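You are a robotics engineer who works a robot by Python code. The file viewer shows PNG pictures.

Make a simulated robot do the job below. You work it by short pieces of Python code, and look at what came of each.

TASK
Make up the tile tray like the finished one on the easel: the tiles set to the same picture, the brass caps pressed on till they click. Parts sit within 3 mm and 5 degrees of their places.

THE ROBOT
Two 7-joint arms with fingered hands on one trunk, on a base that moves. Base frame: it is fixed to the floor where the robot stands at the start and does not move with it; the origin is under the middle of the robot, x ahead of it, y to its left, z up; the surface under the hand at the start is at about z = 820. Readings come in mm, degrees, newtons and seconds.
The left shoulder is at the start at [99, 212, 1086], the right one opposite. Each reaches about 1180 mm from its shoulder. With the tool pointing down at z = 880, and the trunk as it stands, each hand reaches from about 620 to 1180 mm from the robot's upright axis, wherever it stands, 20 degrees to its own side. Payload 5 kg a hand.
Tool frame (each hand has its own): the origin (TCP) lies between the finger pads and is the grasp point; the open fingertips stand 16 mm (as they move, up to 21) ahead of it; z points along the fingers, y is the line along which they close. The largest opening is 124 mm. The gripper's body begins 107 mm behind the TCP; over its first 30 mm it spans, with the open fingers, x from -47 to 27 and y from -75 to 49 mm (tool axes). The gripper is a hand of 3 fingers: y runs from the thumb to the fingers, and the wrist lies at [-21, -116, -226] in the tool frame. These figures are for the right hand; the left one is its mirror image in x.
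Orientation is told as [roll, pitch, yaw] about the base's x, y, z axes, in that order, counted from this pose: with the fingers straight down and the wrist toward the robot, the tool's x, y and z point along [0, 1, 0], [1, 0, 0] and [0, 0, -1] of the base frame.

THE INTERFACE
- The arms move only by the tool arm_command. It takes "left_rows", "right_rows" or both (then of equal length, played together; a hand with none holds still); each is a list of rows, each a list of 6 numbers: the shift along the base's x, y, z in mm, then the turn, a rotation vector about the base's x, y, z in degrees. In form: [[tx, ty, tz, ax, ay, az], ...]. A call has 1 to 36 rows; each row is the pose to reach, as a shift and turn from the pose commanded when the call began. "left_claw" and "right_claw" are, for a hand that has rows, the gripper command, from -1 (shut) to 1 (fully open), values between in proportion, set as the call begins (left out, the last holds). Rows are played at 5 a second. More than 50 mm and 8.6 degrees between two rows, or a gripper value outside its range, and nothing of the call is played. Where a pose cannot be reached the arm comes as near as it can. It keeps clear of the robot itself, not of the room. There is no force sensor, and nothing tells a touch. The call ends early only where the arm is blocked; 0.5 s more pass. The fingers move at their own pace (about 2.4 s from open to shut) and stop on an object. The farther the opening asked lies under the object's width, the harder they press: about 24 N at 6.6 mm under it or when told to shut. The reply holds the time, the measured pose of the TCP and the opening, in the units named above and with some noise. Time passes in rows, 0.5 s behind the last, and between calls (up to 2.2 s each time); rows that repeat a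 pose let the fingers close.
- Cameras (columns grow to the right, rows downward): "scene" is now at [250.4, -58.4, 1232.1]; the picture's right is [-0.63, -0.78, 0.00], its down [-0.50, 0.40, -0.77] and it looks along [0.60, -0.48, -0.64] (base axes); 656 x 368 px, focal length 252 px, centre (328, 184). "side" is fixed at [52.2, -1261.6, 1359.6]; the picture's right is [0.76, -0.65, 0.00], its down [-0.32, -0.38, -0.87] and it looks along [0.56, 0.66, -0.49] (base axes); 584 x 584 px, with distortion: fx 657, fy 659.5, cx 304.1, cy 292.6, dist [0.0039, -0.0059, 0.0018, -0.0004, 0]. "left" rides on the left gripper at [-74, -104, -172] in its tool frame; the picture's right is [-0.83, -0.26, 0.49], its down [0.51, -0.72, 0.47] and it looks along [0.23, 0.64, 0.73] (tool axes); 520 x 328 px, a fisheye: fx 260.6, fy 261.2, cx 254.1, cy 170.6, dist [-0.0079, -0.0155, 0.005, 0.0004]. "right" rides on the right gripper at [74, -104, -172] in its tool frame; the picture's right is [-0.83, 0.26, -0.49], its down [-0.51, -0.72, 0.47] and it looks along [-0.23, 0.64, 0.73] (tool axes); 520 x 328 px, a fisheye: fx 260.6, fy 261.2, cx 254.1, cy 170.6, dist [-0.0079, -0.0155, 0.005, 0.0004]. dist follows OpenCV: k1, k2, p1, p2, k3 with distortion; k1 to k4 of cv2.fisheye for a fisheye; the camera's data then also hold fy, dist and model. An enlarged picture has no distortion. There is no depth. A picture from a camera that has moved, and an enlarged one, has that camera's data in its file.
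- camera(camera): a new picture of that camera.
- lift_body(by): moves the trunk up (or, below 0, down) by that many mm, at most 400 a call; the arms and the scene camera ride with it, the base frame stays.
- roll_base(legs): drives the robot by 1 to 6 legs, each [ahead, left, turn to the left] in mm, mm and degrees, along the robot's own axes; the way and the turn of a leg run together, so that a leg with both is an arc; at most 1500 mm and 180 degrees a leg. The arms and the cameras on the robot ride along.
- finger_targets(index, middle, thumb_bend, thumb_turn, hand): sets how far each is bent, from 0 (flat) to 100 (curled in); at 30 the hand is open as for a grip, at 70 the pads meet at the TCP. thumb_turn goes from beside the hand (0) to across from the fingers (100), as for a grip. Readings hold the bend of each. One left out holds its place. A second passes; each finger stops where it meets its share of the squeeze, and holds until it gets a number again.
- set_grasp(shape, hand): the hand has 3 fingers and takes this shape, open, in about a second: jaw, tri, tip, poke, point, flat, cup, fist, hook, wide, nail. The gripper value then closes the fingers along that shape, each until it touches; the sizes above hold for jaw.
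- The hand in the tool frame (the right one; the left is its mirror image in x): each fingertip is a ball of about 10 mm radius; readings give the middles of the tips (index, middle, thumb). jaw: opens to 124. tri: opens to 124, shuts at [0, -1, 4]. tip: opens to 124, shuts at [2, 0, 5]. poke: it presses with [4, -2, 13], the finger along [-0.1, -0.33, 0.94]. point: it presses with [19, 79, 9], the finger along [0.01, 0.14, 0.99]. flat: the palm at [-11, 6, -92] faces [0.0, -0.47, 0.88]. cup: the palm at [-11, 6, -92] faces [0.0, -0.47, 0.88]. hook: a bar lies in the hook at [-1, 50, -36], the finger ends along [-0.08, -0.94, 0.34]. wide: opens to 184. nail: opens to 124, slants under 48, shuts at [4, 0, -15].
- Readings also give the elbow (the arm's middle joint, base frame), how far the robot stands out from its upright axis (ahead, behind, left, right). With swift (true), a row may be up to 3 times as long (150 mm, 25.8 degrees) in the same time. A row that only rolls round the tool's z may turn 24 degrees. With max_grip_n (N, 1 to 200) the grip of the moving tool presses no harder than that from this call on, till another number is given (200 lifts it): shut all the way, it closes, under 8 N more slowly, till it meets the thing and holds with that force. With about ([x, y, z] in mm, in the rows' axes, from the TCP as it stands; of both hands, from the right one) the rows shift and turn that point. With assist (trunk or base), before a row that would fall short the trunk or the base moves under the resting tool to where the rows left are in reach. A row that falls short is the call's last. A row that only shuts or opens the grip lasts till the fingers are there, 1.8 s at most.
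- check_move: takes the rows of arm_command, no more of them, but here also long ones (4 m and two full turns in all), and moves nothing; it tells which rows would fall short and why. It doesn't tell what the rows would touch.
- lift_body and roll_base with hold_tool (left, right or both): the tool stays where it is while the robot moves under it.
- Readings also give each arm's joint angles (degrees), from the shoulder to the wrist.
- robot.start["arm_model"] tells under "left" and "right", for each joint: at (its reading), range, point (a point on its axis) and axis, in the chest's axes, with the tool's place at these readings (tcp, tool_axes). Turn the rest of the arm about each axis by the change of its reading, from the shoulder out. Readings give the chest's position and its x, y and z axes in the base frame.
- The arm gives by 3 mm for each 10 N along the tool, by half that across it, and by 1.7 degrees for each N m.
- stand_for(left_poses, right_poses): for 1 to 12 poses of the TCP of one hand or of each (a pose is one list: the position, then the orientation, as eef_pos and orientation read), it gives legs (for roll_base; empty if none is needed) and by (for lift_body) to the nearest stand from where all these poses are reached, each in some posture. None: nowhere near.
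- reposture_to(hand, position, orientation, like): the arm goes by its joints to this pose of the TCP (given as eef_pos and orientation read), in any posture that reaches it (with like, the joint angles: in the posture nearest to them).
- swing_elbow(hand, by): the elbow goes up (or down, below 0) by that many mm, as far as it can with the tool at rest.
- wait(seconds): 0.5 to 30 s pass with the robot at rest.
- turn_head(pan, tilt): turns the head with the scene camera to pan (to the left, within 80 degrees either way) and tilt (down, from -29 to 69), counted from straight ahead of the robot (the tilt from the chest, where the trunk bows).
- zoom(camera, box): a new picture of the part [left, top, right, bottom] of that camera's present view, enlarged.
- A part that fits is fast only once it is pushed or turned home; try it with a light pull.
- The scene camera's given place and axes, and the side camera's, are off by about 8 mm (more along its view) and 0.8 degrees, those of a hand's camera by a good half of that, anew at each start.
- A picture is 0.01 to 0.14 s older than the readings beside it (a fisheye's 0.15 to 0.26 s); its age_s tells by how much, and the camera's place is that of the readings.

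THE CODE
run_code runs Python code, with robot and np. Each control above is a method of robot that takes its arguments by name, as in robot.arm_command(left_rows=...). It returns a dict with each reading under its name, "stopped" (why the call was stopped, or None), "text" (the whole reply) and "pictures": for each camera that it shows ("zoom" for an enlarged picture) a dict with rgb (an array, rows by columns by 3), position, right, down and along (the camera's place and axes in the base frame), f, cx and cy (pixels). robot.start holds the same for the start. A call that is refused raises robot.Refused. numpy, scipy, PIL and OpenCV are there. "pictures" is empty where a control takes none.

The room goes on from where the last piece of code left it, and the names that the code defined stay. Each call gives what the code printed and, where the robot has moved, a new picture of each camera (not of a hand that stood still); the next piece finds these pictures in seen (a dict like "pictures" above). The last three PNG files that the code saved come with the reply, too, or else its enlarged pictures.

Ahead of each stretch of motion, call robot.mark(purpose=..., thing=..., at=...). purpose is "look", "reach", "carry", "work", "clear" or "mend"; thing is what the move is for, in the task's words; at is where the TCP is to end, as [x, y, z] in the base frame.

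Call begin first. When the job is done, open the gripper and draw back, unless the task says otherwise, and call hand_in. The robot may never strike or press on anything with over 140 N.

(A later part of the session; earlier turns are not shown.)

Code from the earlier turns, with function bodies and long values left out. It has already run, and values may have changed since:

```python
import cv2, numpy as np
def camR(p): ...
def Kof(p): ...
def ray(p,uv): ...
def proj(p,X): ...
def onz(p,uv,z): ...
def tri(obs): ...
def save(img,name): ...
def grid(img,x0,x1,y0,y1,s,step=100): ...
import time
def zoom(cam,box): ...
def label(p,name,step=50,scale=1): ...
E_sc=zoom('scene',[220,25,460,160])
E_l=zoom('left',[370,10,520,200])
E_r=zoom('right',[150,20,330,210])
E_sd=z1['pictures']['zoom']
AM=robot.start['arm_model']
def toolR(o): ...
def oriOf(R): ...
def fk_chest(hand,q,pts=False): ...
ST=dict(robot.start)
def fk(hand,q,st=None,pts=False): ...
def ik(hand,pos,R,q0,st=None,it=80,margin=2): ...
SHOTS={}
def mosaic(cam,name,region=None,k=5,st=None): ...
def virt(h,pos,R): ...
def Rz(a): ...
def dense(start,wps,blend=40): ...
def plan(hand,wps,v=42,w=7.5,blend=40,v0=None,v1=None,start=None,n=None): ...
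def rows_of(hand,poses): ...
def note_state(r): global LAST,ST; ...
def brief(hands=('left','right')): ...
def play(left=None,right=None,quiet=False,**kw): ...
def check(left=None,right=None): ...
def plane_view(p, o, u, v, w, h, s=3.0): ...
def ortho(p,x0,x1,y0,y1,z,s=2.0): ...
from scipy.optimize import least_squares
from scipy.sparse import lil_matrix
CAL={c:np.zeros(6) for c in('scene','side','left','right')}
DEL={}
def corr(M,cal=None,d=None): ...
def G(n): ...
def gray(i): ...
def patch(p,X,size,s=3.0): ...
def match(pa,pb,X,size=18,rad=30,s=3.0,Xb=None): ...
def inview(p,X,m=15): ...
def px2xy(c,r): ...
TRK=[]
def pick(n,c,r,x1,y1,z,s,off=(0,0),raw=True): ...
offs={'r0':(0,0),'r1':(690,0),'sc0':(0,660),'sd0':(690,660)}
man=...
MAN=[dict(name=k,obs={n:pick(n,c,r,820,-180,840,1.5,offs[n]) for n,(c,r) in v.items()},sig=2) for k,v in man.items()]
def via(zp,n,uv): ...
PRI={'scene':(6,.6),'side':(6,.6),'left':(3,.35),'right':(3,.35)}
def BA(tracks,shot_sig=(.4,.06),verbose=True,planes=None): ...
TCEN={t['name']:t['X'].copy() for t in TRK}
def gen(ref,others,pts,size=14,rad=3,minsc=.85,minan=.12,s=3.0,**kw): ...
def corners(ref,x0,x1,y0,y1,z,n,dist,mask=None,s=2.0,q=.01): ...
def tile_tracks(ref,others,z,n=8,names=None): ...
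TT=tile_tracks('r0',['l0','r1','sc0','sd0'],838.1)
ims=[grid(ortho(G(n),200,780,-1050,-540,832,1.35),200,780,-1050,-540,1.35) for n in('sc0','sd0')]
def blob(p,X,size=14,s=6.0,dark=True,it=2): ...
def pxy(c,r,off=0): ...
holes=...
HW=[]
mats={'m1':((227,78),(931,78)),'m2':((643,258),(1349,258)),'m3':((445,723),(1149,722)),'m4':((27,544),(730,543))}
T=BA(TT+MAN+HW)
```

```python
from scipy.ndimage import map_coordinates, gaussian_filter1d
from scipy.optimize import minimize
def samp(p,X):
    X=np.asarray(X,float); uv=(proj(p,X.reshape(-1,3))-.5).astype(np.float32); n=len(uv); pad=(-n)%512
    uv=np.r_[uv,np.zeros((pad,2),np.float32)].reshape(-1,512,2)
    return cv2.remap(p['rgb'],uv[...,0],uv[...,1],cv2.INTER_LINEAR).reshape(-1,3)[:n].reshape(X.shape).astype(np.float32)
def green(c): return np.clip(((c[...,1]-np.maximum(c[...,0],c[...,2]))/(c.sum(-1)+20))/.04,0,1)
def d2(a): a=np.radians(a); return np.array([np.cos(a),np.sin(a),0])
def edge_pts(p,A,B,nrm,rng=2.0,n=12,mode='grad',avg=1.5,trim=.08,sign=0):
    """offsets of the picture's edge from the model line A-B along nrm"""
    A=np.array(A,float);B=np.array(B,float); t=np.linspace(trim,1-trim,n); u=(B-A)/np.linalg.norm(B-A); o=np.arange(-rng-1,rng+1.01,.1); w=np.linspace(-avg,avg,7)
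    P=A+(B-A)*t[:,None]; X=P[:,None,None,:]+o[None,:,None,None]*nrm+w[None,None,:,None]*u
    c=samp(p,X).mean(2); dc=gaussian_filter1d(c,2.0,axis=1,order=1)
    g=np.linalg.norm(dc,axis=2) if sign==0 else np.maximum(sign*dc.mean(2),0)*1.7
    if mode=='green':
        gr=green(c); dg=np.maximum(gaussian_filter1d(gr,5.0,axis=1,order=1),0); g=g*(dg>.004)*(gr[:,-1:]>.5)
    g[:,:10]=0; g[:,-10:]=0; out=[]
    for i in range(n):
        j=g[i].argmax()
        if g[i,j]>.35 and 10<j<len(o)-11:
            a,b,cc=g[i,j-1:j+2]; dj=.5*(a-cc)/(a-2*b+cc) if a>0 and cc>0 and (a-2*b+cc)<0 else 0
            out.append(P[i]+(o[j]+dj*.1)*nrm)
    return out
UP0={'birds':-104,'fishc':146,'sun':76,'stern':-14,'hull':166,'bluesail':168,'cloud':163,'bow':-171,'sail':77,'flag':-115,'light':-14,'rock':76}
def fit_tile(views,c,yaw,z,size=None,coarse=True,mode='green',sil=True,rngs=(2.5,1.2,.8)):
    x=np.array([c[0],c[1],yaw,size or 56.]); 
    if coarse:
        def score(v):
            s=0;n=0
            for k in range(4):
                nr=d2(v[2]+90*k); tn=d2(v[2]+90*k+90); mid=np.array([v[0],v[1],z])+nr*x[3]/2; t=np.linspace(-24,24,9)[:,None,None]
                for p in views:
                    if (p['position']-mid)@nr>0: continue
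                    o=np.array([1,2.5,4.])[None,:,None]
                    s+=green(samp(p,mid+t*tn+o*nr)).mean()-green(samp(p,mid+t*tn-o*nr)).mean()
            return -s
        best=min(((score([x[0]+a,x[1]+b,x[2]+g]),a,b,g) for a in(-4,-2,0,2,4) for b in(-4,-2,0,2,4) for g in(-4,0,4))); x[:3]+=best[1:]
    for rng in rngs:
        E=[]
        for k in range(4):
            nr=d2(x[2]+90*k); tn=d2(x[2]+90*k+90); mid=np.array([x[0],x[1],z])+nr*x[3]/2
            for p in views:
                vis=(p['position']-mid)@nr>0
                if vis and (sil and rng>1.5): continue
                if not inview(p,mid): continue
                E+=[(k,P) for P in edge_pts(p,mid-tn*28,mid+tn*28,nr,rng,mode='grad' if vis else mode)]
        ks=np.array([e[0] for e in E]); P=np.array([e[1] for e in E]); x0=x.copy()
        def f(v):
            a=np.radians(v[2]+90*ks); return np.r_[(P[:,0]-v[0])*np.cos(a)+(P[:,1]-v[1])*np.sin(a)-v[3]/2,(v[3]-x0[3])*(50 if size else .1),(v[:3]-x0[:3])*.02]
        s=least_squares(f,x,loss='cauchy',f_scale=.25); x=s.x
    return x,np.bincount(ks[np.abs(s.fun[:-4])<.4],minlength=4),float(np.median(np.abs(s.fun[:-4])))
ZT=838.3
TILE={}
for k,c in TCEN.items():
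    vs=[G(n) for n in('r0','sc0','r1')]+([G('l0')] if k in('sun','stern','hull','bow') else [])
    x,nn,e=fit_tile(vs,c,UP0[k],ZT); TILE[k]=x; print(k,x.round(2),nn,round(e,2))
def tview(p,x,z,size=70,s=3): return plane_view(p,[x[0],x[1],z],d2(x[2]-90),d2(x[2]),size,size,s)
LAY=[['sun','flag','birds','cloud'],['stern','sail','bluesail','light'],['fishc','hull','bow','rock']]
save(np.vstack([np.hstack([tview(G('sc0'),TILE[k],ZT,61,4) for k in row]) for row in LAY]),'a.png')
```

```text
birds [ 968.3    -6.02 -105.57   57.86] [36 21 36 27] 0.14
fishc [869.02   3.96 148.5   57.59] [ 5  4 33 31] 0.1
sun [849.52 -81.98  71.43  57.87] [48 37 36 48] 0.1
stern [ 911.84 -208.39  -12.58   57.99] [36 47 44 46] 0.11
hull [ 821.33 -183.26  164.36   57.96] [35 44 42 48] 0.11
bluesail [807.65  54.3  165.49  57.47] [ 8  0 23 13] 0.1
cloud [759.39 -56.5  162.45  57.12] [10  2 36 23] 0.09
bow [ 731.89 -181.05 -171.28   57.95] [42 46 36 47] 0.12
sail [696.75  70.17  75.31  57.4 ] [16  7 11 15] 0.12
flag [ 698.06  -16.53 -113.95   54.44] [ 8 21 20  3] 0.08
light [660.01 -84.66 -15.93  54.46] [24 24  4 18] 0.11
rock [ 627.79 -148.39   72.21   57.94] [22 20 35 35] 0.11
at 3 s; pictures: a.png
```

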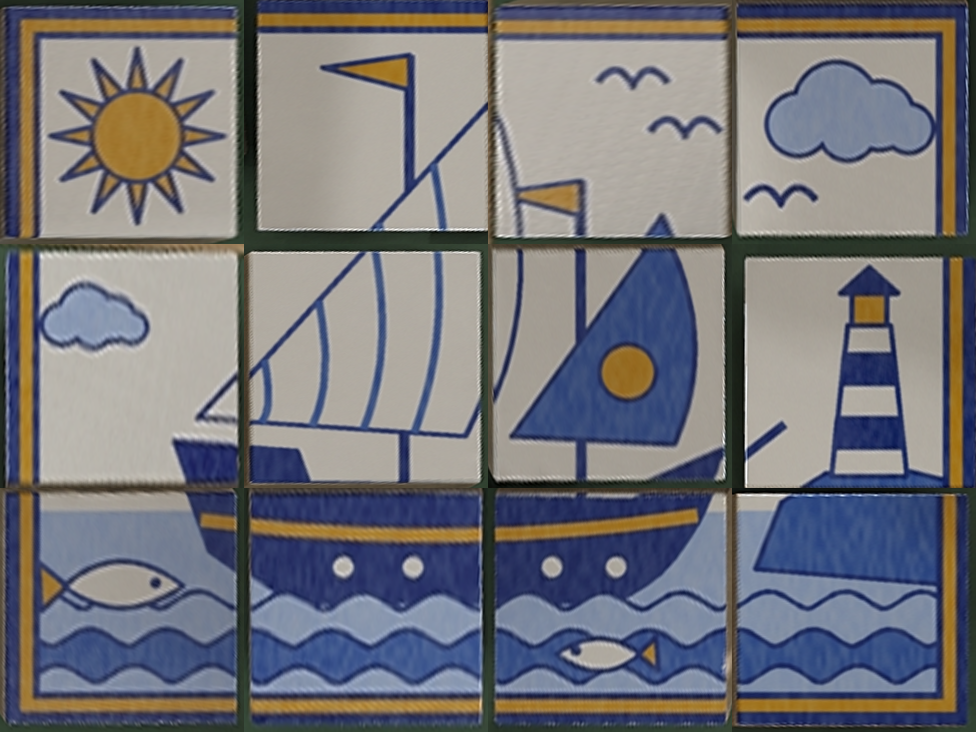

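```python
for k in TILE:
    vs=[G(n) for n in('r0','sc0','r1')]+([G('l0')] if k in('sun','stern','hull','bow') else [])
    x,nn,e=fit_tile(vs,TILE[k],TILE[k][2],ZT,size=58); TILE[k]=x; print(k,x.round(2),nn,round(e,2))
PX={t['name']:t['X'] for t in T if 'name' in t}
TRC=(PX['pinA']+PX['pinB']+PX['pinC']+PX['pinD'])/4
v=(PX['pinD']-PX['pinA']+PX['pinC']-PX['pinB']); TRA=np.degrees(np.arctan2(v[1],v[0]))+90; print(TRC,TRA)
def tp(u,v,z): return np.array([TRC[0],TRC[1],z])+d2(TRA-90)*u+d2(TRA)*v   # u to the picture's right, v to its top
ims=[plane_view(G(n),tp(0,0,848),d2(TRA-90),d2(TRA),330,270,2.5) for n in('r0','sc0','r1','sd0')]
for im in ims:
    for u in(-150,-100,-50,0,50,100,150): cv2.line(im,(int((u+165)*2.5),0),(int((u+165)*2.5),12),(255,255,0),1)
save(np.vstack([np.hstack(ims[:2]),np.hstack(ims[2:])]),'a.png')
```

```text
birds [ 968.34   -6.05 -105.54   58.  ] [36 22 36 29] 0.19
fishc [868.74   3.94 148.55  58.  ] [23 36 36 32] 0.11
sun [849.48 -81.97  71.43  58.  ] [48 39 36 48] 0.11
stern [ 911.84 -208.39  -12.57   58.  ] [36 47 44 46] 0.1
hull [ 821.32 -183.27  164.37   58.  ] [35 45 42 48] 0.11
bluesail [807.35  54.05 165.72  58.  ] [20 23 23 13] 0.09
cloud [758.86 -56.75 162.56  58.  ] [21 34 36 23] 0.09
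bow [ 731.89 -181.05 -171.28   58.  ] [41 46 36 47] 0.11
sail [696.65  70.04  75.32  58.  ] [19 18 16 22] 0.22
flag [ 695.91  -17.5  -113.87   58.  ] [24 23 21 22] 0.1
light [657.98 -85.88 -15.93  58.  ] [24 24  7 18] 0.17
rock [ 627.77 -148.38   72.19   58.  ] [21 20 35 35] 0.12
[ 577.38 -426.33  870.08] -31.305687796703708
at 3 s; pictures: a.png
```

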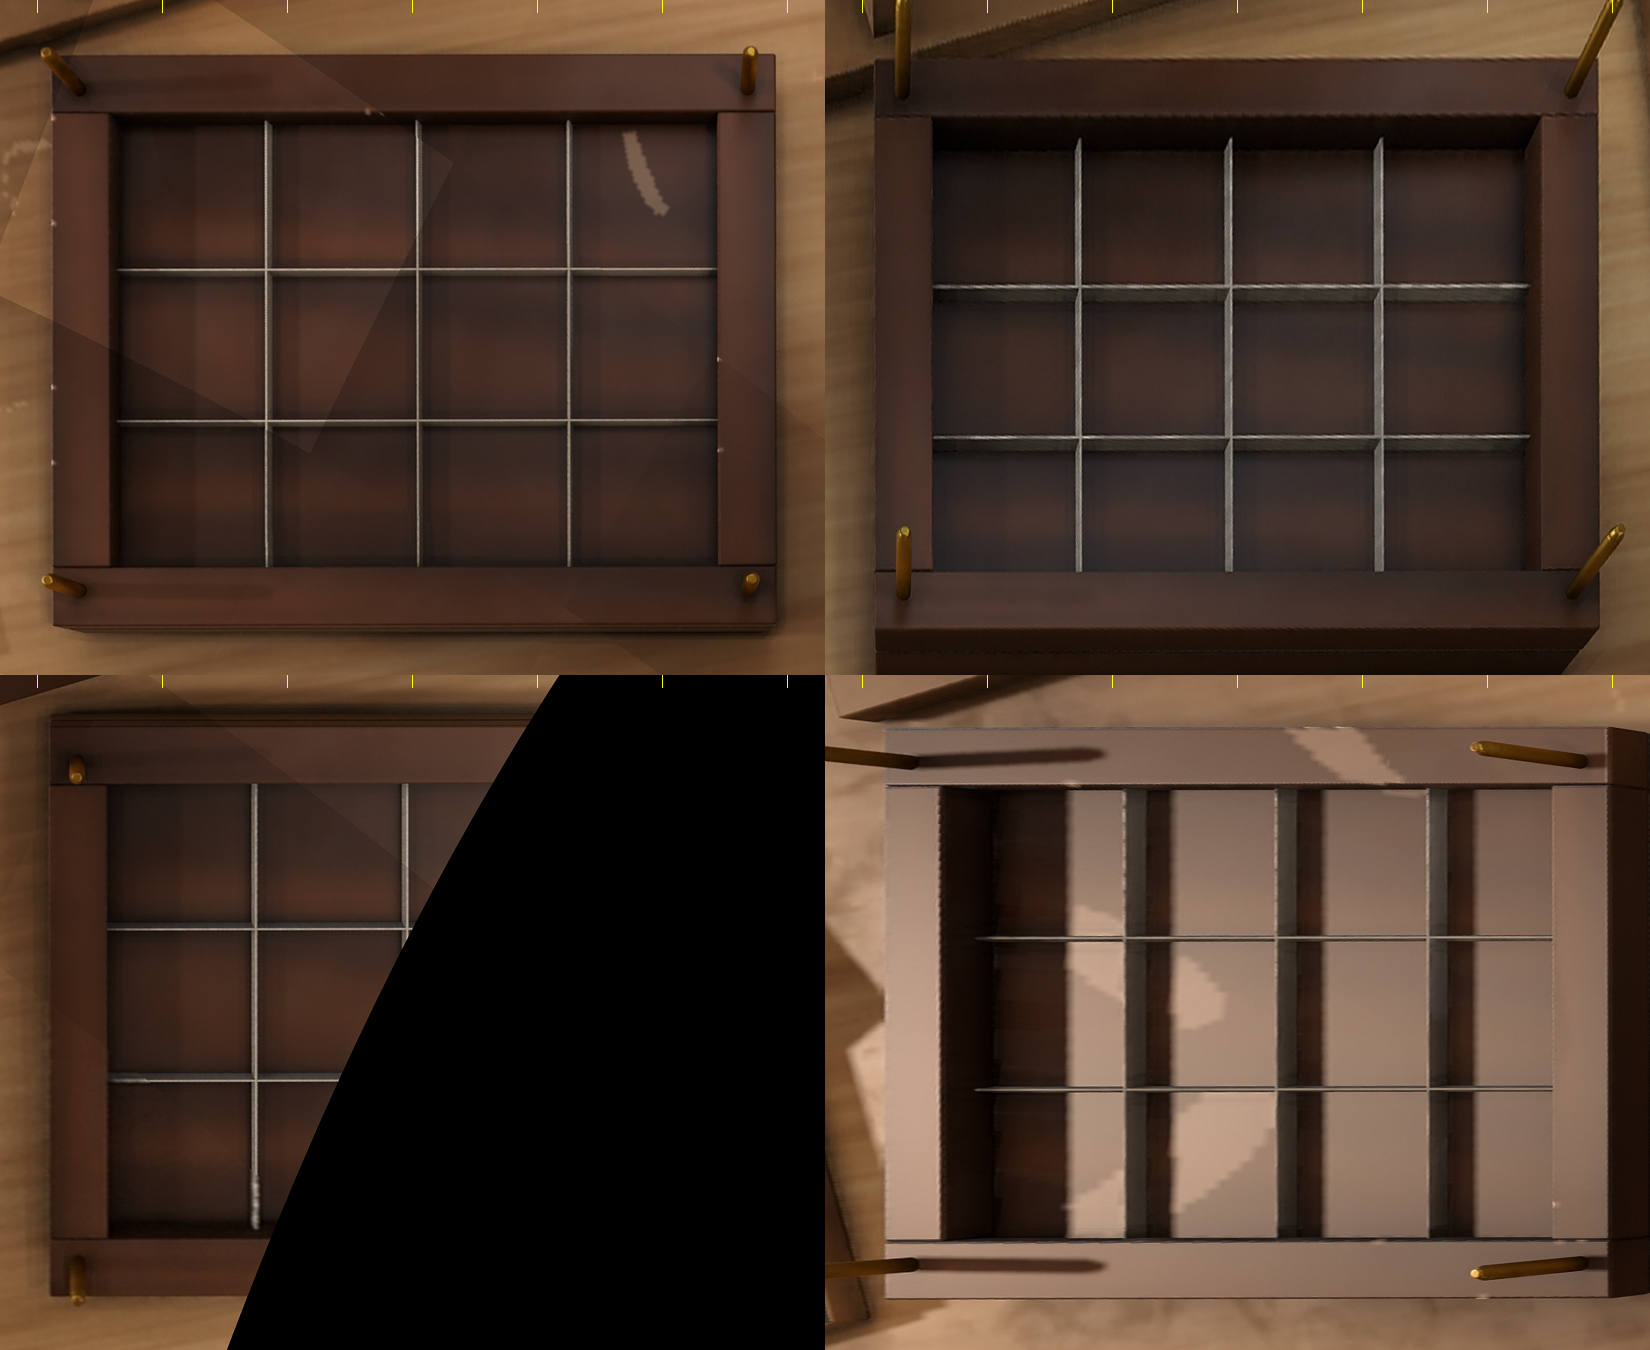

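```python
# faster kinematics
def _rv(a,t):
    K=np.array([[0,-a[2],a[1]],[a[2],0,-a[0]],[-a[1],a[0],0]]); return np.eye(3)+np.sin(t)*K+(1-np.cos(t))*K@K
AMN={h:dict(a=[np.array(a)/np.linalg.norm(a) for a in AM[h]['axis']],p=[np.array(p) for p in AM[h]['point']],at=np.array(AM[h]['at']),tcp=np.array(AM[h]['tcp']),ax=np.array(AM[h]['tool_axes']).T) for h in AM}
def fk_chest(hand,q,pts=False):
    m=AMN[hand]; R=np.eye(3); t=np.zeros(3); P=np.empty((7,3));A=np.empty((7,3)); dq=np.radians(np.asarray(q)-m['at'])
    for i in range(7):
        a=m['a'][i]; p=m['p'][i]; P[i]=R@p+t; A[i]=R@a; Ri=_rv(a,dq[i]); t=t+R@(p-Ri@p); R=R@Ri
    pos=R@m['tcp']+t; Rt=R@m['ax']
    return (pos,Rt,P,A) if pts else (pos,Rt)
def Y(yaw,pitch=0,roll=0): return Rz(yaw)@toolR([roll,pitch,0])
PITCH=61.0
CELL={k:tp((c-1.5)*PITCH,(1-r)*PITCH,845) for r,row in enumerate(LAY) for c,k in enumerate(row)}
SEED={'left':[[60,40,-40,90,0,-60,0],[20,90,-60,100,-90,-70,0],[100,10,-30,70,30,-80,40]],'right':[[60,40,40,90,0,-60,0],[20,90,60,100,90,-70,0],[100,10,30,70,-30,-80,-40]]}
def yaw_range(h,pos,st=None):
    lo=hi=None
    for s in SEED[h]:
        y0=-30 if h=='left' else 0
        q0,e=ik(h,pos,Y(y0),s,st)
        if e>1: continue
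        for sg in(1,-1):
            q=q0; y=y0
            while abs(y)<230:
                q2,e=ik(h,pos,Y(y+sg*10),q,st,it=40)
                if e>1: break
                q=q2; y+=sg*10
            if sg>0: hi=y if hi is None else max(hi,y)
            else: lo=y if lo is None else min(lo,y)
    return lo,hi
t0=time.time()
for k in TILE:
    pk=np.r_[TILE[k][:2],850]; pc=CELL[k]+[0,0,20]; dl=(TRA-TILE[k][2]+180)%360-180
    print(f'{k:9s} d={dl:6.1f}',pk[:2].round(),pc[:2].round(),'L',yaw_range('left',pk),yaw_range('left',pc),' R',yaw_range('right',pk),yaw_range('right',pc))
print(time.time()-t0)
```

```text
birds     d=  74.2 [968.  -6.] [ 614. -484.] L (-100, 80) (-120, -20)  R (-80, 100) (-160, 200)
fishc     d=-179.9 [869.   4.] [ 573. -316.] L (-180, 140) (-230, 70)  R (-50, 180) (-10, 230)
sun       d=-102.7 [849. -82.] [ 677. -380.] L (-170, 130) (-150, 0)  R (-60, 200) (-130, 210)
stern     d= -18.7 [ 912. -208.] [ 625. -348.] L (-100, 60) (-180, 50)  R (-90, 140) (-120, 220)
hull      d= 164.3 [ 821. -183.] [ 541. -369.] L (-160, 110) (-190, 30)  R (-70, 200) (0, 220)
bluesail  d= 163.0 [807.  54.] [ 562. -452.] L (-210, 130) (-150, -10)  R (-30, 210) (-130, 210)
cloud     d= 166.1 [759. -57.] [ 582. -536.] L (-230, 120) (None, None)  R (-30, 220) (-230, 190)
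bow       d= 140.0 [ 732. -181.] [ 509. -421.] L (-230, 110) (-170, -30)  R (-120, 220) (0, 220)
sail      d=-106.6 [697.  70.] [ 593. -400.] L (-230, 110) (-170, 20)  R (0, 20) (-120, 210)
flag      d=  82.6 [696. -18.] [ 645. -432.] L (-230, 110) (-140, 10)  R (-10, 120) (-140, 200)
light     d= -15.4 [658. -86.] [ 530. -505.] L (-230, 110) (-130, -30)  R (-80, 230) (-230, 200)
rock      d=-103.5 [ 628. -148.] [ 478. -473.] L (-230, 100) (-150, -30)  R (-80, 230) (-10, 210)
11.105193853378296
at 3 s; pictures: none, as the robot has not moved
```

```python
def st_at(bx,by,hd):
    C=np.array(robot.start['chest axes']); c=np.array(robot.start['chest position'])
    return {'chest axes':(C@Rz(hd).T).tolist(),'chest position':(Rz(hd)@c+[bx,by,0]).tolist()}
PLACE={'birds':-31.3,'flag':-31.3,'stern':-31.3,'light':-31.3}
JOB=[]
for k in TILE:
    py=PLACE.get(k,-121.3); dl=(TRA-TILE[k][2]+180)%360-180
    if dl>120: dl-=360
    JOB+=[('left',k+'_pick',np.r_[TILE[k][:2],850],py-dl),('left',k+'_put',CELL[k]+[0,0,20],py)]
s1=(PX['s1L']+PX['s1R'])/2; s2=(PX['s2L']+PX['s2R'])/2; h1=(PX['h1L']+PX['h1R'])/2; h2=np.array([358,-766,834.])
JOB+=[('right','s1',s1+[0,0,10],-23),('right','s2',s2+[0,0,10],-23),('right','sfar',tp(0,100,890),-31.3),('right','snear',tp(0,-100,890),-31.3),
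('right','h1',h1+[0,0,50],-23),('right','h2',h2+[0,0,50],-23),('right','hL',tp(-134,0,940),58.7),('right','hR',tp(134,0,940),58.7)]
def reach(h,pos,yaw,st,margin=6):
    for s in SEED[h]:
        q,e=ik(h,pos,Y(yaw),s,st,it=40,margin=margin)
        if e<1 and q[3]>22: return True
    return False
t0=time.time()
for hd in(-15,-25,-35,-45):
    for bx,by in((0,0),(-20,-80),(-50,-160),(20,-80),(-70,-80),(-10,-160)):
        st=st_at(bx,by,hd); print(hd,bx,by,[n for h,n,p,y in JOB if not reach(h,p,y,st)])
print(time.time()-t0)
print(robot.stand_for(right_poses=[list(map(float,np.r_[p,0,0,y])) for h,n,p,y in JOB if h=='right'])['text'])
```

```text
-15 0 0 ['hull_pick', 'bow_pick', 'snear']
-15 -20 -80 ['bow_pick', 'snear']
-15 -50 -160 ['birds_pick', 'snear']
-15 20 -80 ['bow_pick', 'snear']
-15 -70 -80 ['birds_pick', 'hull_pick']
-15 -10 -160 ['bow_pick', 'snear']
-25 0 0 ['bow_pick', 'snear']
-25 -20 -80 ['bow_pick']
-25 -50 -160 ['bow_pick', 'sfar', 'snear']
-25 20 -80 ['bow_pick', 'sail_pick', 'light_pick', 'rock_pick', 'snear']
-25 -70 -80 ['bow_pick']
-25 -10 -160 ['bow_pick', 'light_pick', 'rock_pick', 'sfar', 'snear']
-35 0 0 ['bow_pick', 'sail_pick', 'light_pick', 'rock_pick']
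-35 -20 -80 ['light_pick', 'rock_pick', 'sfar']
-35 -50 -160 ['rock_pick', 'sfar']
-35 20 -80 ['bow_pick', 'sail_pick', 'light_pick', 'rock_pick', 'sfar']
-35 -70 -80 []
-35 -10 -160 ['light_pick', 'rock_pick', 'sfar']
-45 0 0 ['sail_pick', 'light_pick', 'rock_pick']
-45 -20 -80 ['light_pick', 'rock_pick']
-45 -50 -160 ['light_pick', 'rock_pick']
-45 20 -80 ['sail_pick', 'light_pick', 'rock_pick', 'sfar']
-45 -70 -80 ['rock_pick']
-45 -10 -160 ['stern_put', 'light_pick', 'rock_pick', 'sfar']
8.434808492660522
legs: [[-75.0, -75.0, 0.0]]
by: 0.0
at 3 s; pictures: scene, side
```

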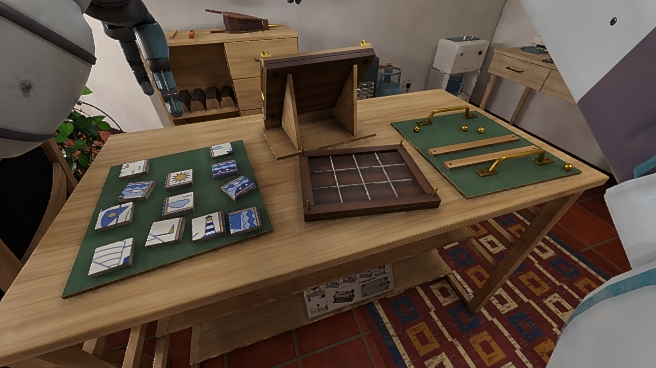

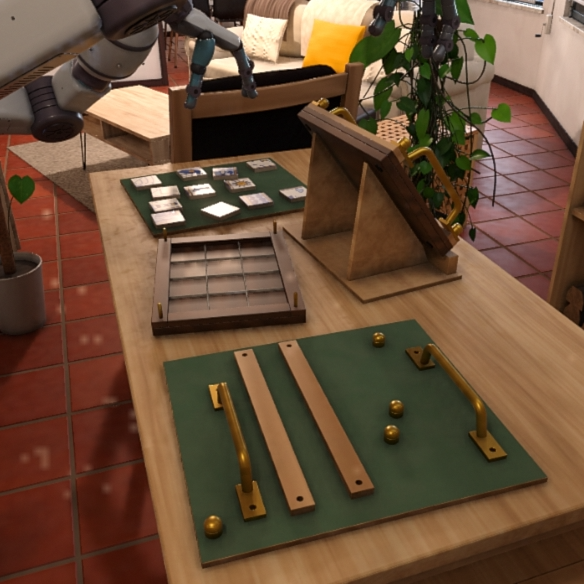

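```python
def tv(lst): return tri([(G(n),via(zp,n,uv) if zp is not None else uv) for n,zp,uv in lst])
print('back top left',tv([('sc0',E_sc,(127,122)),('sd0',E_sd,(94,89)),('r0',E_r,(171,113)),('r1',None,(380+55,850+430))]))
print('back top right',tv([('sc0',E_sc,(425,82)),('sd0',E_sd,(308,208))]))
print('strip top left',tv([('sc0',E_sc,(116,92)),('r1',None,(380+116,850+333))]))
print('cap TR',tv([('sc0',E_sc,(392,48)),('sd0',E_sd,(368,157))]))
print('cap BL',tv([('l0',E_l,(186,384)),('r1',None,(380+585,850+103))]))
EA=np.array([826,-335,1035.])
```

```text
back top left (array([ 811.67, -336.68, 1048.13]), [1.3, 0.5, 1.6, 0.6])
back top right (array([ 739.28, -617.81, 1047.71]), [0.2, 0.2])
strip top left (array([ 837.45, -342.8 , 1064.6 ]), [0.7, 0.7])
cap TR (array([ 787.18, -618.75, 1069.09]), [0.8, 0.8])
cap BL (array([ 971.56, -390.38,  899.18]), [1.3, 1.3])
at 3 s; pictures: none, as the robot has not moved
```

```python
E0=np.array([811.7,-336.7,1048.]); eu=np.array([739.3,-617.8,1048.])-E0; eu/=np.linalg.norm(eu)
ed=np.array([971.6,-390.4,899.2])-np.array([854.3,-357.9,1066.7]); ed-=eu*(ed@eu); ed/=np.linalg.norm(ed); en=np.cross(eu,ed); en*=np.sign(en[2]); print(eu,ed,en)
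EB=np.array([eu,ed,en]); ehz=np.cross(eu,[0,0,1.]); ehz*=np.sign(ehz[0])
def easel_dist(P):
    P=np.atleast_2d(P); L=(P-E0)@EB.T
    def box(L,lo,hi): return np.linalg.norm(np.maximum(np.maximum(np.array(lo)-L,L-np.array(hi)),0),axis=1)
    L2=(P-E0)@np.array([eu,ehz,[0,0,1.]]).T
    return np.minimum.reduce([box(L,[0,0,0],[290,229,60]),box(L,[0,30,0],[290,200,100]),box(L2,[40,-12,-230],[250,150,-30]),box(L2,[-18,-28,-230],[308,180,-218])])
def body(h,q,st=None):
    p,R,P,A=fk(h,q,st,True); sg=1 if h=='left' else -1
    S=[(p+R@np.array([-74*sg,-104,-172.]),35)]
    for t in np.linspace(0,1,5): S.append((p+R@(np.array([10*sg,-10,-105.])*(1-t)+np.array([21*sg,-116,-226.])*t),50))
    for t in np.linspace(0,1,7)[1:]: S.append((P[5]*(1-t)+P[3]*t,58))
    S+=[(p+R@np.array([0,y,z]),25) for y in(-50,55) for z in(-10,-60)]
    return np.array([s[0] for s in S]),np.array([s[1] for s in S]),P
def clear(h,q,st=None):
    C,r,P=body(h,q,st); return float((easel_dist(C)-r).min()),float((C[6:12,2]-r[6:12]).min()-822)
def best(h,pos,yaw,st,margin=5):
    out=[]
    for s in SEED[h]:
        q,e=ik(h,pos,Y(yaw),s,st,it=50,margin=margin)
        if e<1 and q[3]>18: out.append(clear(h,q,st))
    return (int(max(o[0] for o in out)) if out else None)
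for stand in((-70,-80,-35),(-90,-130,-35),(-110,-100,-42)):
    st=st_at(*stand); print(stand,'shoulders',fk('left',SEED['left'][0],st,True)[2][1].round(),fk('right',SEED['right'][0],st,True)[2][1].round())
    for k in TILE:
        dl=(TRA-TILE[k][2]+180)%360-180; o=[]
        for py in(-121.3,-31.3,58.7):
            pk=(py-dl+240)%360-240
            a=best('left',np.r_[TILE[k][:2],830+0*1]+[0,0,20],pk,st); b=best('left',CELL[k]+[0,0,20],py,st)
            if a is not None and b is not None: o.append(f'{pk:.0f}->{py:.0f} ({a},{b})')
        print('  ',k,o)
    print('  hw',[(n,best(h,p,y,st)) for h,n,p,y in JOB if h=='right'])
```

```text
[-0.25 -0.97  0.  ] [ 0.57 -0.15 -0.81] [ 0.78 -0.2   0.59]
(-70, -80, -35) shoulders [ 133.   35. 1087.] [-109. -312. 1087.]
   birds ['-106->-31 (262,61)', '-16->59 (255,82)']
   fishc ['59->-121 (188,147)', '-211->-31 (240,137)', '-121->59 (250,149)']
   sun ['-19->-121 (199,27)', '71->-31 (105,30)', '-199->59 (176,34)']
   stern ['-103->-121 (56,87)', '-13->-31 (49,82)', '77->59 (-17,91)']
   hull ['74->-121 (10,154)', '-196->-31 (77,154)', '-106->59 (58,167)']
   bluesail ['76->-121 (239,113)', '-194->-31 (307,115)', '-104->59 (289,133)']
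   cloud ['73->-121 (126,74)', '-197->-31 (182,77)', '-107->59 (185,111)']
   bow ['99->-121 (32,168)', '-171->-31 (101,171)', '-81->59 (71,186)']
   sail ['-15->-121 (346,96)', '75->-31 (261,98)', '-195->59 (308,109)']
   flag ['-204->-121 (205,42)', '-114->-31 (247,47)', '-24->59 (252,51)']
   light ['-106->-121 (203,130)', '-16->-31 (202,132)', '74->59 (138,166)']
   rock ['-18->-121 (160,185)', '-198->59 (107,217)']
  hw [('s1', 230), ('s2', 264), ('sfar', 19), ('snear', 205), ('h1', 206), ('h2', 319), ('hL', 99), ('hR', 179)]
(-90, -130, -35) shoulders [ 113.  -15. 1087.] [-129. -362. 1087.]
   birds ['-106->-31 (262,61)', '-16->59 (255,82)']
   fishc ['59->-121 (188,147)', '-211->-31 (238,137)', '-121->59 (250,149)']
   sun ['-19->-121 (200,27)', '71->-31 (105,30)', '-199->59 (176,34)']
   stern ['-103->-121 (56,87)', '-13->-31 (49,82)', '77->59 (-17,91)']
   hull ['74->-121 (10,154)', '-196->-31 (77,154)', '-106->59 (58,167)']
   bluesail ['76->-121 (239,113)', '-194->-31 (306,115)', '-104->59 (289,133)']
   cloud ['73->-121 (126,74)', '-197->-31 (182,77)', '-107->59 (185,111)']
   bow ['99->-121 (32,168)', '-171->-31 (101,171)', '-81->59 (71,186)']
   sail ['-15->-121 (346,96)', '75->-31 (261,98)', '-195->59 (308,109)']
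   flag ['-204->-121 (205,42)', '-114->-31 (247,47)', '-24->59 (252,51)']
   light ['-106->-121 (203,130)', '-16->-31 (202,132)', '74->59 (138,166)']
   rock ['-18->-121 (160,185)', '72->-31 (125,188)', '-198->59 (107,217)']
  hw [('s1', 230), ('s2', 264), ('sfar', 19), ('snear', 205), ('h1', 206), ('h2', 320), ('hL', 99), ('hR', 179)]
(-110, -100, -42) shoulders [ 106.  -11. 1087.] [-177. -325. 1087.]
   birds ['-16->59 (255,82)']
   fishc ['59->-121 (188,147)', '-121->59 (250,149)']
   sun ['-19->-121 (199,27)', '71->-31 (105,30)', '-199->59 (176,34)']
   stern ['-103->-121 (56,87)', '-13->-31 (49,82)', '77->59 (-17,91)']
   hull ['74->-121 (10,154)', '-196->-31 (77,154)', '-106->59 (58,167)']
   bluesail ['76->-121 (239,113)', '-104->59 (289,133)']
   cloud ['73->-121 (126,74)', '-197->-31 (182,77)', '-107->59 (185,111)']
   bow ['99->-121 (32,168)', '-171->-31 (101,171)', '-81->59 (70,186)']
   sail ['-15->-121 (346,96)', '75->-31 (262,98)', '-195->59 (308,109)']
   flag ['-204->-121 (205,42)', '-114->-31 (247,47)', '-24->59 (252,52)']
   light ['-106->-121 (203,130)', '-16->-31 (202,132)', '74->59 (138,166)']
   rock ['-18->-121 (160,185)', '72->-31 (125,188)', '-198->59 (107,217)']
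  hw [('s1', 230), ('s2', 264), ('sfar', 19), ('snear', 205), ('h1', 206), ('h2', 319), ('hL', 99), ('hR', 179)]
at 3 s; pictures: none, as the robot has not moved
```

```python
SEQ=[('light',-31.3),('sail',-121.3),('hull',58.7),('stern',-31.3),('birds',58.7),('bluesail',-121.3),('bow',58.7),('cloud',-121.3),('flag',-31.3),('sun',-121.3),('fishc',58.7),('rock',-121.3)]
def pick_yaw(k,py):
    y=(py-(TRA-TILE[k][2])+135)%360-135
    return y
def ypath(p0,y0,p1,y1,zt,n=None):
    """way points from a low pose to a low pose over height zt; the yaw turns on the way"""
    p0=np.array(p0,float);p1=np.array(p1,float); m=max(2,int(abs(y1-y0)//60)+1)
    W=[(np.r_[p0[:2],zt],Y(y0))]
    for t in np.linspace(0,1,m+1)[1:]: W.append((np.r_[p0[:2]*(1-t)+p1[:2]*t,zt],Y(y0+(y1-y0)*t)))
    return W+[(p1,Y(y1))]
def simulate(h,q,poses,st,margin=0):
    worst=0; ce=1e9; ct=1e9; jump=0; Q=[]
    for p,R in poses:
        q2,e=ik(h,p,R,q,st,margin=margin); jump=max(jump,np.abs(q2-q).max()); q=q2; worst=max(worst,e); a,b=clear(h,q,st); ce=min(ce,a); ct=min(ct,b); Q.append(q)
    return q,round(worst,1),round(ce),round(ct),round(jump)
def run_seq(q,st,cur):
    for k,py in SEQ:
        y0=pick_yaw(k,py); a=np.r_[TILE[k][:2],850]; b=CELL[k]+[0,0,12]
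        P=plan('left',ypath(cur[0],cur[1],a,y0,910),start=(cur[0],Y(cur[1]))); q,*i1=simulate('left',q,P,st); e1=fk('left',q,st,True)[2][3]
        q1=q; P=plan('left',ypath(a,y0,b,py,910),start=(a,Y(y0))); q,*i2=simulate('left',q,P,st); cur=(b,py)
        print(f'{k:8s} {y0:5.0f}',i1,q1.round().astype(int),e1.round().astype(int),f'| {py:5.0f}',len(P),i2,q.round().astype(int),fk('left',q,st,True)[2][3].round().astype(int))
A0=np.r_[TILE['light'][:2],930]
PL=plan('left',[(A0,Y(-16))]); q,*i=simulate('left',np.array(ST['left_joint angles']),PL,ST); print(q,i,fk('left',q,ST,True)[2][3])
STAND=(-75,-100,-35)
for t in np.linspace(0,1,15): q,e=ik('left',A0,Y(-16),q,st_at(*(np.array(STAND)*t)),margin=0)
print(q,e)
run_seq(q,st_at(*STAND),(A0,-16))
print(onz(G('sd0'),np.array([[25,330]])*5,0), tri([(G('sd0'),(362*5,63*5)),(G('l0'),(140*5,88*5))]))
```

```text
[  97.31   15.65  -50.17  120.72   38.85 -112.52   53.88] [0.3, 195, 2, 5] [521.53 313.36 881.64]
[ 50.07  74.06   4.92 133.24  58.69 -95.24  55.05] 0.22589932368227741
light      -16 [0.3, 202, 45, 4] [ 37  69   8 134  49 -90  54] [419 361 925] |   -31 17 [0.1, 130, -23, 14] [  92   25  -51  117   31 -109   61] [542 -59 857]
sail       -15 [0.3, 133, -39, 21] [ 18  56  42 127  52 -92  28] [319 380 841] |  -121 20 [0.1, 95, -34, 23] [ 88  39 -36 102  89 -92 -37] [555  61 874]
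hull      -106 [0.2, 56, -2, 4] [ 86  54 -27  80  93 -93 -55] [547 181 922] |    59 28 [0.3, 63, 31, 15] [ 140   31 -107  112   92 -113  171] [ 595  -45 1181]
stern      -13 [0.2, 42, 207, 12] [ 142   62 -113   91   65  -59   61] [ 565  205 1143] |   -31 14 [0.2, 27, 216, 5] [ 144   56 -112  124   57  -68   80] [ 578  164 1165]
birds      -16 [0.1, 57, 203, 5] [ 145   76 -115   83   76  -51   33] [ 508  307 1119] |    59 21 [0.3, 38, 211, 11] [ 137   20 -106   88   87 -113  157] [ 576 -138 1164]
bluesail    76 [0.2, 41, 205, 4] [ 150   76 -119  102   68 -109  133] [ 506  308 1130] |  -121 32 [0.3, 96, 212, 10] [ 136   46 -104  102  119  -52  -41] [ 602   73 1139]
bow        -81 [0.2, 71, 202, 4] [ 143   77 -111  106  107  -50  -24] [ 504  312 1115] |    59 25 [0.2, 75, 211, 14] [ 150   20 -119  107  102 -102  172] [ 556 -121 1257]
cloud       73 [0.2, 76, 217, 4] [ 160   63 -135  108   80 -103  146] [ 541  231 1202] |  -121 32 [0.3, 60, 213, 12] [ 136   35 -105   89  124  -52  -45] [ 603  -14 1148]
flag      -114 [0.2, 76, 198, 5] [ 143   89 -108  102  125  -75  -72] [ 438  382 1089] |   -31 17 [0.3, 43, 206, 16] [ 142   46 -110  113   59  -67   80] [ 596   79 1172]
sun        -19 [0.3, 18, 202, 4] [ 146   80 -114  105   65  -58   49] [ 487  332 1113] |  -121 20 [0.3, 27, 209, 8] [ 134   52 -102   91  125  -61  -57] [ 595  119 1123]
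fishc     -121 [0.2, 28, 200, 5] [ 132   70 -101   63  131  -89  -95] [ 539  262 1101] |    59 30 [0.2, 124, 209, 14] [ 141   38 -109  115   89 -113  167] [ 599   15 1179]
rock       -18 [0.3, 150, 201, 10] [ 149   82 -116  136   54  -75   77] [ 475  346 1109] |  -121 20 [0.2, 160, 210, 9] [ 136   43 -103  110  111  -48  -28] [ 603   51 1145]
[[ 593.08 1042.04    0.  ]] (array([1439.53,  137.5 ,  986.92]), [10.8, 10.8])
at 3 s; pictures: none, as the robot has not moved
```

```python
robot.mark(purpose='reach',thing='lighthouse tile',at=[789,-119,1046])
r=robot.swing_elbow(hand='left',by=200); note_state(r); print(r['stopped'],ST['left_elbow']); brief()
A0=np.r_[TILE['light'][:2],960]
PL=plan('left',[(A0,Y(-16))],n=12); PR=plan('right',[([700,-470,1180],Y(6,5)),([560,-430,1110],Y(12))],blend=100)
q,*i=simulate('left',np.array(ST['left_joint angles']),PL,ST); print(q,i,fk('left',q,ST,True)[2][3])
for t in np.linspace(0,1,15): q,e=ik('left',A0,Y(-16),q,st_at(*(np.array(STAND)*t)),margin=0)
print(q,e,fk('left',q,st_at(*STAND),True)[2][3])
print(simulate('right',np.array(ST['right_joint angles']),PR,ST))
check(left=PL,right=PR)
save(np.zeros((8,8,3)),'n.png')
```

```text
None [558.8, 318.8, 1178.8]
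t=5.2 left pos [789.7, -119.2, 1045.6] ori [0.0, 0.0, 0.0] w 123.6 | err [ 0.5  0.  -0.1] [0. 0. 0.] q [137, 17, -81, 94, 65, -92, 75]
t=5.2 right pos [888.5, -513.7, 1187.9] ori [-0.1, 19.8, -0.1] w 123.6 | err [-1.5  1.3 -2.1] [-0.1 -0.2 -0.1] q [-19, 143, 59, 37, 115, -89, -4]
[130.89  28.06 -81.88 119.91  62.93 -87.55  75.24] [0.3, 195, 247, 4] [ 537.47  405.5  1127.49]
[129.65  89.48 -78.79 132.43  67.41 -83.12  61.76] 0.003495562839157243 [ 434.67  384.26 1096.78]
(array([ 12.61,  90.92,  58.67, 122.83,  95.68, -84.69,  23.65]), 0.1, 75, 234, 12)
13 rows: every row is in reach
left fingertips at the last pose, as now bent (base frame): [[724.0, -114.0, 955.0], [732.0, -90.0, 954.0], [589.0, -66.0, 957.0]]
right fingertips at the last pose, as now bent (base frame): [[627.0, -406.0, 1106.0], [634.0, -430.0, 1105.0], [489.0, -445.0, 1108.0]]
at 5 s; pictures: scene, side, n.png
```

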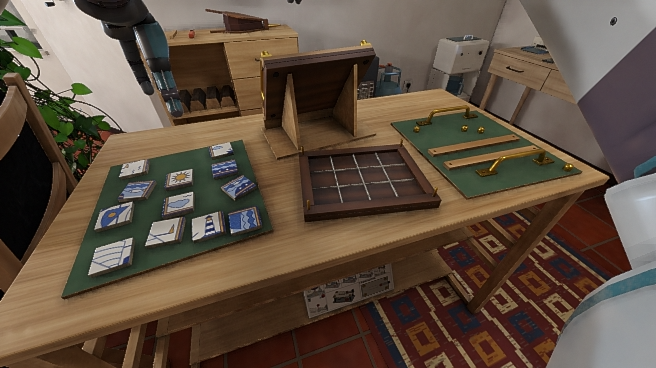

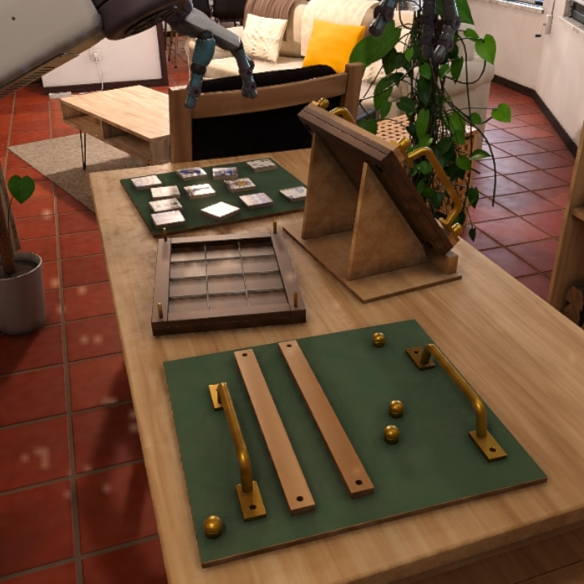

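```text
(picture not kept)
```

```python
def claw(w): return float(np.clip(2*w/124-1,-1,1))
robot.mark(purpose='reach',thing='lighthouse tile',at=A0.round().tolist())
r=play(left=PL,right=PR,left_claw=claw(74))
print(ST['left_fingertips'],ST['left_bend'],ST['left_elbow'])
mosaic('left','l1',[150,0,520,328]); mosaic('right','r2',[0,20,330,328]);
```

```text
t=8.2 left pos [658.8, -85.3, 958.2] ori [0.2, -0.1, -16.0] w 74.5 | err [ 0.8  0.6 -1.8] [ 0.2 -0.2  0. ] q [131, 28, -82, 120, 63, -87, 75]
t=8.2 right pos [560.3, -430.3, 1109.8] ori [-0.4, -0.1, 11.8] w 123.6 | err [ 0.3 -0.3 -0.2] [-0.4 -0.2 -0.2] q [13, 91, 59, 123, 96, -85, 24]
[[-7.4, 46.2, 4.6], [14.0, 46.0, 4.9], [-0.4, -48.2, 5.0]] [46.0, 46.0, 46.0, 99.0] [534.8, 406.5, 1127.3]
at 8 s; pictures: scene, right, left, side, 215_zoom.png, 216_zoom.png, 217_zoom.png
```

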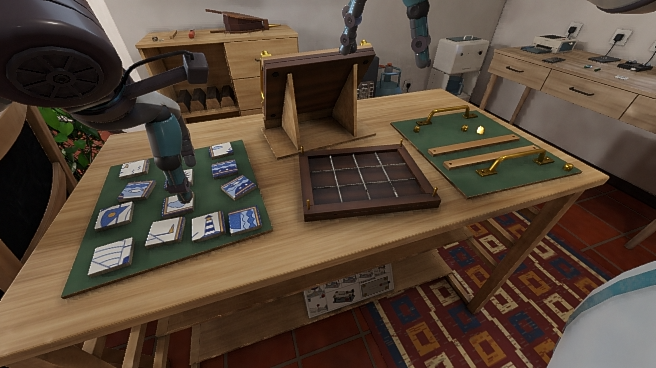

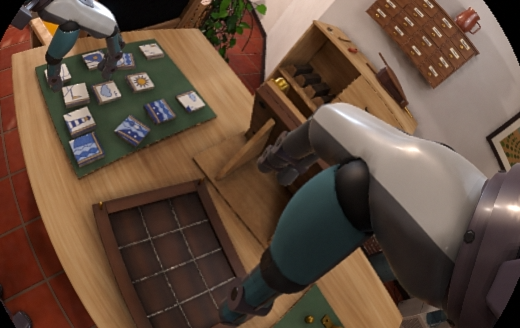

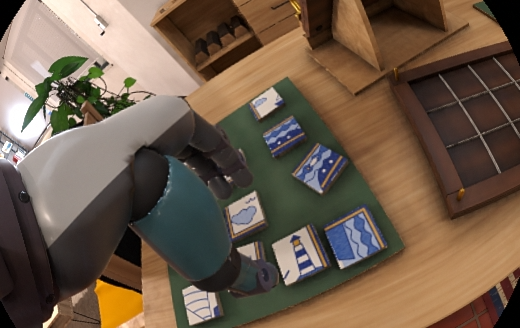

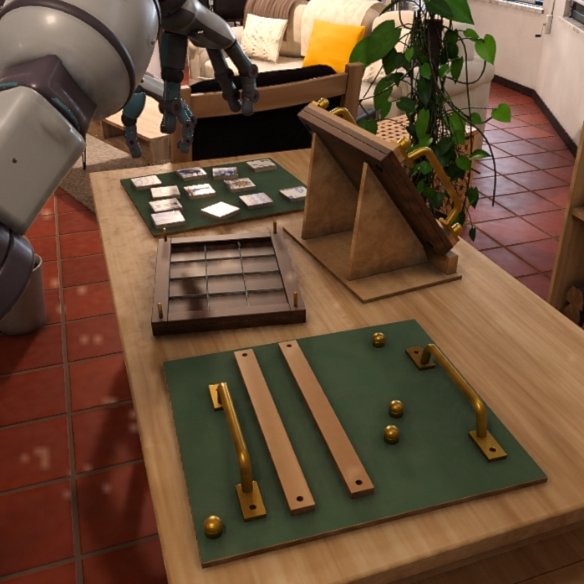

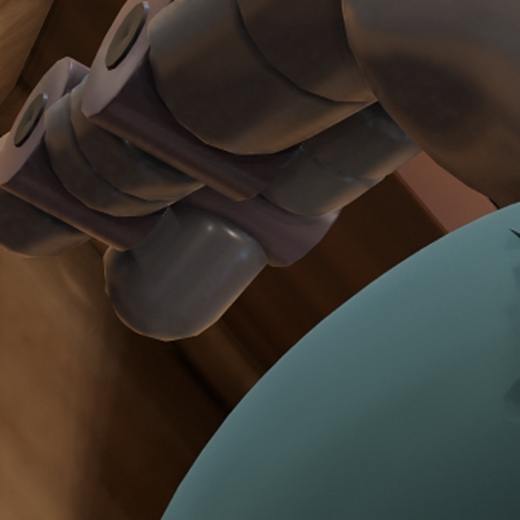

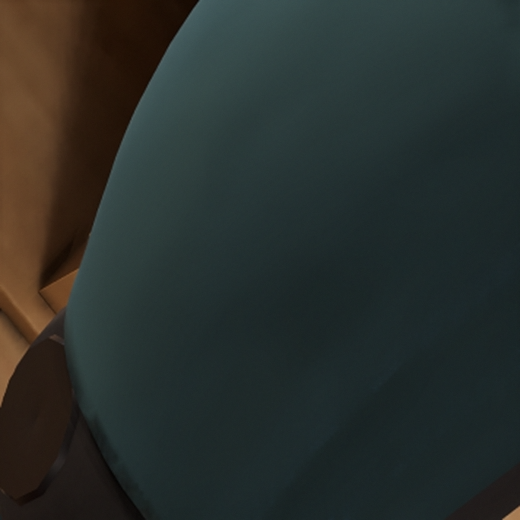

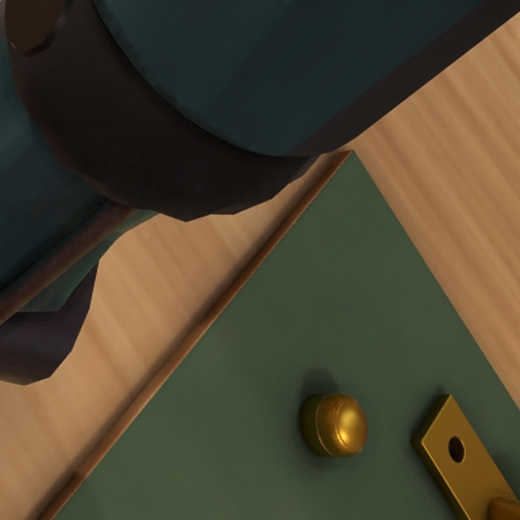

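```python
def nopic(): save(np.zeros((8,8,3)),'n.png')
for n in('l0','l1','r0','r1','r2'):
    M=SHOTS[n]; h=M['cam']; Rt=toolR(M['st'][h+'_orientation'])
    print(n,Rt.T@(M['position']-M['st'][h+'_eef_pos']),np.round(camR(M)@Rt,4).tolist())
def addview(tracks,n,ref=None,size=14,rad=8,minsc=.85,minan=.12,s=3.0,only=None):
    p=G(n); c=0; ds=[]
    for t in tracks:
        if 'X' not in t or not inview(p,t['X']) or (only and not only(t)): continue
        rf=ref if ref in t['obs'] else next(iter(t['obs'])); pr=G(rf)
        Xr=onz(pr,t['obs'][rf],t['X'][2])[0]
        Yy,sc,an=match(pr,p,Xr,size,rad,s)
        if Yy is not None and sc>minsc and an>minan: t['obs'][n]=proj(p,Yy)[0]; c+=1; ds.append((Yy-Xr)[:2])
    print(n,c,np.median(ds,0) if ds else None)
addview(TT,'l1'); addview(TT,'r2')
XS=[t for t in MAN if t['name'][0]=='x']
for t in XS:
    t['obs']={'r0':t['obs']['r0']}; t['X'][2]=838.8; t['plane']='div'; t['sig']=1.5
for n in('r1','r2','l1','l0','sc0'): addview(XS,n,rad=6,minsc=.7)
mosaic('scene','sc1',[130,40,440,240]); mosaic('side','sd1',[100,60,280,180])
T=BA(TT+MAN+HW)
addview(TT,'sc1'); T=BA(TT+MAN+HW)
def tips(n,hand,st=None):
    st=st or ST; R=toolR(st[hand+'_orientation']); return np.array(st[hand+'_eef_pos'])+np.array(st[hand+'_fingertips'])@R.T
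def face(p,X,size=60,s=5):
    d=np.array(X)-p['position']; d/=np.linalg.norm(d); u=np.cross(d,[0,0,1.]); u/=np.linalg.norm(u); v=np.cross(u,d)
    return plane_view(p,X,u,v,size,size,s)
def circ(im,r,s=5):
    im=im.copy(); c=im.shape[0]//2; cv2.circle(im,(c,c),int(r*s),(255,255,0),1); cv2.drawMarker(im,(c,c),(255,255,0),0,8); return im
DEL['sd1']=DEL['sd0']
tl=tips(0,'left'); trr=tips(0,'right')
rows=[[circ(face(G(n),X,50),10) for X in tl]+[circ(face(G(m),X,50),10) for X in trr] for n,m in(('sc1','sc1'),('sd1','sd1'),('r2','r2'))]
rows.append([circ(face(G('l1'),X,50),10) for X in tl]+[np.zeros((250,250,3),np.uint8)]*3)
save(np.vstack([np.hstack(r_) for r_ in rows]),'a.png')
```

```text
l0 [ -72.7 -102.2 -170.3] [[-0.8302, -0.2615, 0.4923], [0.5069, -0.7215, 0.4717], [0.2318, 0.6411, 0.7316]]
l1 [ -72.22 -103.45 -171.33] [[-0.8311, -0.2603, 0.4915], [0.5061, -0.7206, 0.4739], [0.2309, 0.6426, 0.7305]]
r0 [  74.2 -105.  -171.2] [[-0.8292, 0.2621, -0.4938], [-0.5083, -0.7211, 0.4708], [-0.2326, 0.6414, 0.7311]]
r1 [  73.63 -105.76 -170.88] [[-0.8298, 0.2627, -0.4924], [-0.5085, -0.7194, 0.4731], [-0.23, 0.6431, 0.7306]]
r2 [  74.2  -104.39 -171.9 ] [[-0.8307, 0.2635, -0.4905], [-0.5074, -0.7209, 0.4722], [-0.229, 0.6411, 0.7325]]
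l1 37 [-0.36 -0.06]
r2 56 [-0.92  1.7 ]
r1 2 [-0.88  0.61]
r2 6 [-0.42  1.59]
l1 1 [0.55 0.44]
l0 1 [-0.09  0.73]
sc0 6 [ 0.79 -1.05]
scene [ 2.73  6.1  14.52 -0.39 -0.08  0.42] +- [1.53 1.6  1.71 0.08 0.1  0.08]
side [-2.48  0.31  0.77 -0.02 -0.36  0.03] +- [2.52 2.05 3.1  0.09 0.11 0.1 ]
left [ 1.5  -0.45 -4.27 -0.02  0.37  0.09] +- [1.41 1.46 1.51 0.08 0.09 0.08]
right [-1.72 -4.86 -3.81  0.09  0.9   0.48] +- [1.67 1.43 1.61 0.07 0.07 0.07]
{'l0': (34, 0.18), 'l1': (38, 0.14), 'r0': (76, 0.26), 'r1': (47, 0.26), 'r2': (62, 0.24), 'sc0': (85, 0.13), 'sd0': (53, 0.13)}
planes {'div': (np.float64(839.84), np.float64(1.55)), 'foot': (np.float64(833.81), np.float64(1.65)), 'mat': (np.float64(827.42), np.float64(1.67)), 'strip': (np.float64(837.93), np.float64(1.63)), 'tile': (np.float64(838.34), np.float64(1.53))}
sc1 51 [-0.05  0.02]
scene [ 2.74  6.19 14.49 -0.38 -0.08  0.43] +- [1.49 1.56 1.7  0.06 0.09 0.07]
side [-2.52  0.3   0.76 -0.02 -0.36  0.03] +- [2.52 2.04 3.09 0.09 0.11 0.1 ]
left [ 1.54 -0.46 -4.28 -0.02  0.36  0.09] +- [1.41 1.46 1.51 0.08 0.09 0.08]
right [-1.73 -4.84 -3.81  0.09  0.9   0.48] +- [1.67 1.42 1.61 0.07 0.07 0.07]
{'l0': (34, 0.18), 'l1': (38, 0.16), 'r0': (76, 0.26), 'r1': (47, 0.26), 'r2': (62, 0.24), 'sc0': (85, 0.14), 'sc1': (51, 0.1), 'sd0': (53, 0.13)}
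planes {'div': (np.float64(839.84), np.float64(1.54)), 'foot': (np.float64(833.81), np.float64(1.65)), 'mat': (np.float64(827.42), np.float64(1.66)), 'strip': (np.float64(837.93), np.float64(1.62)), 'tile': (np.float64(838.34), np.float64(1.53))}
at 8 s; pictures: a.png
```

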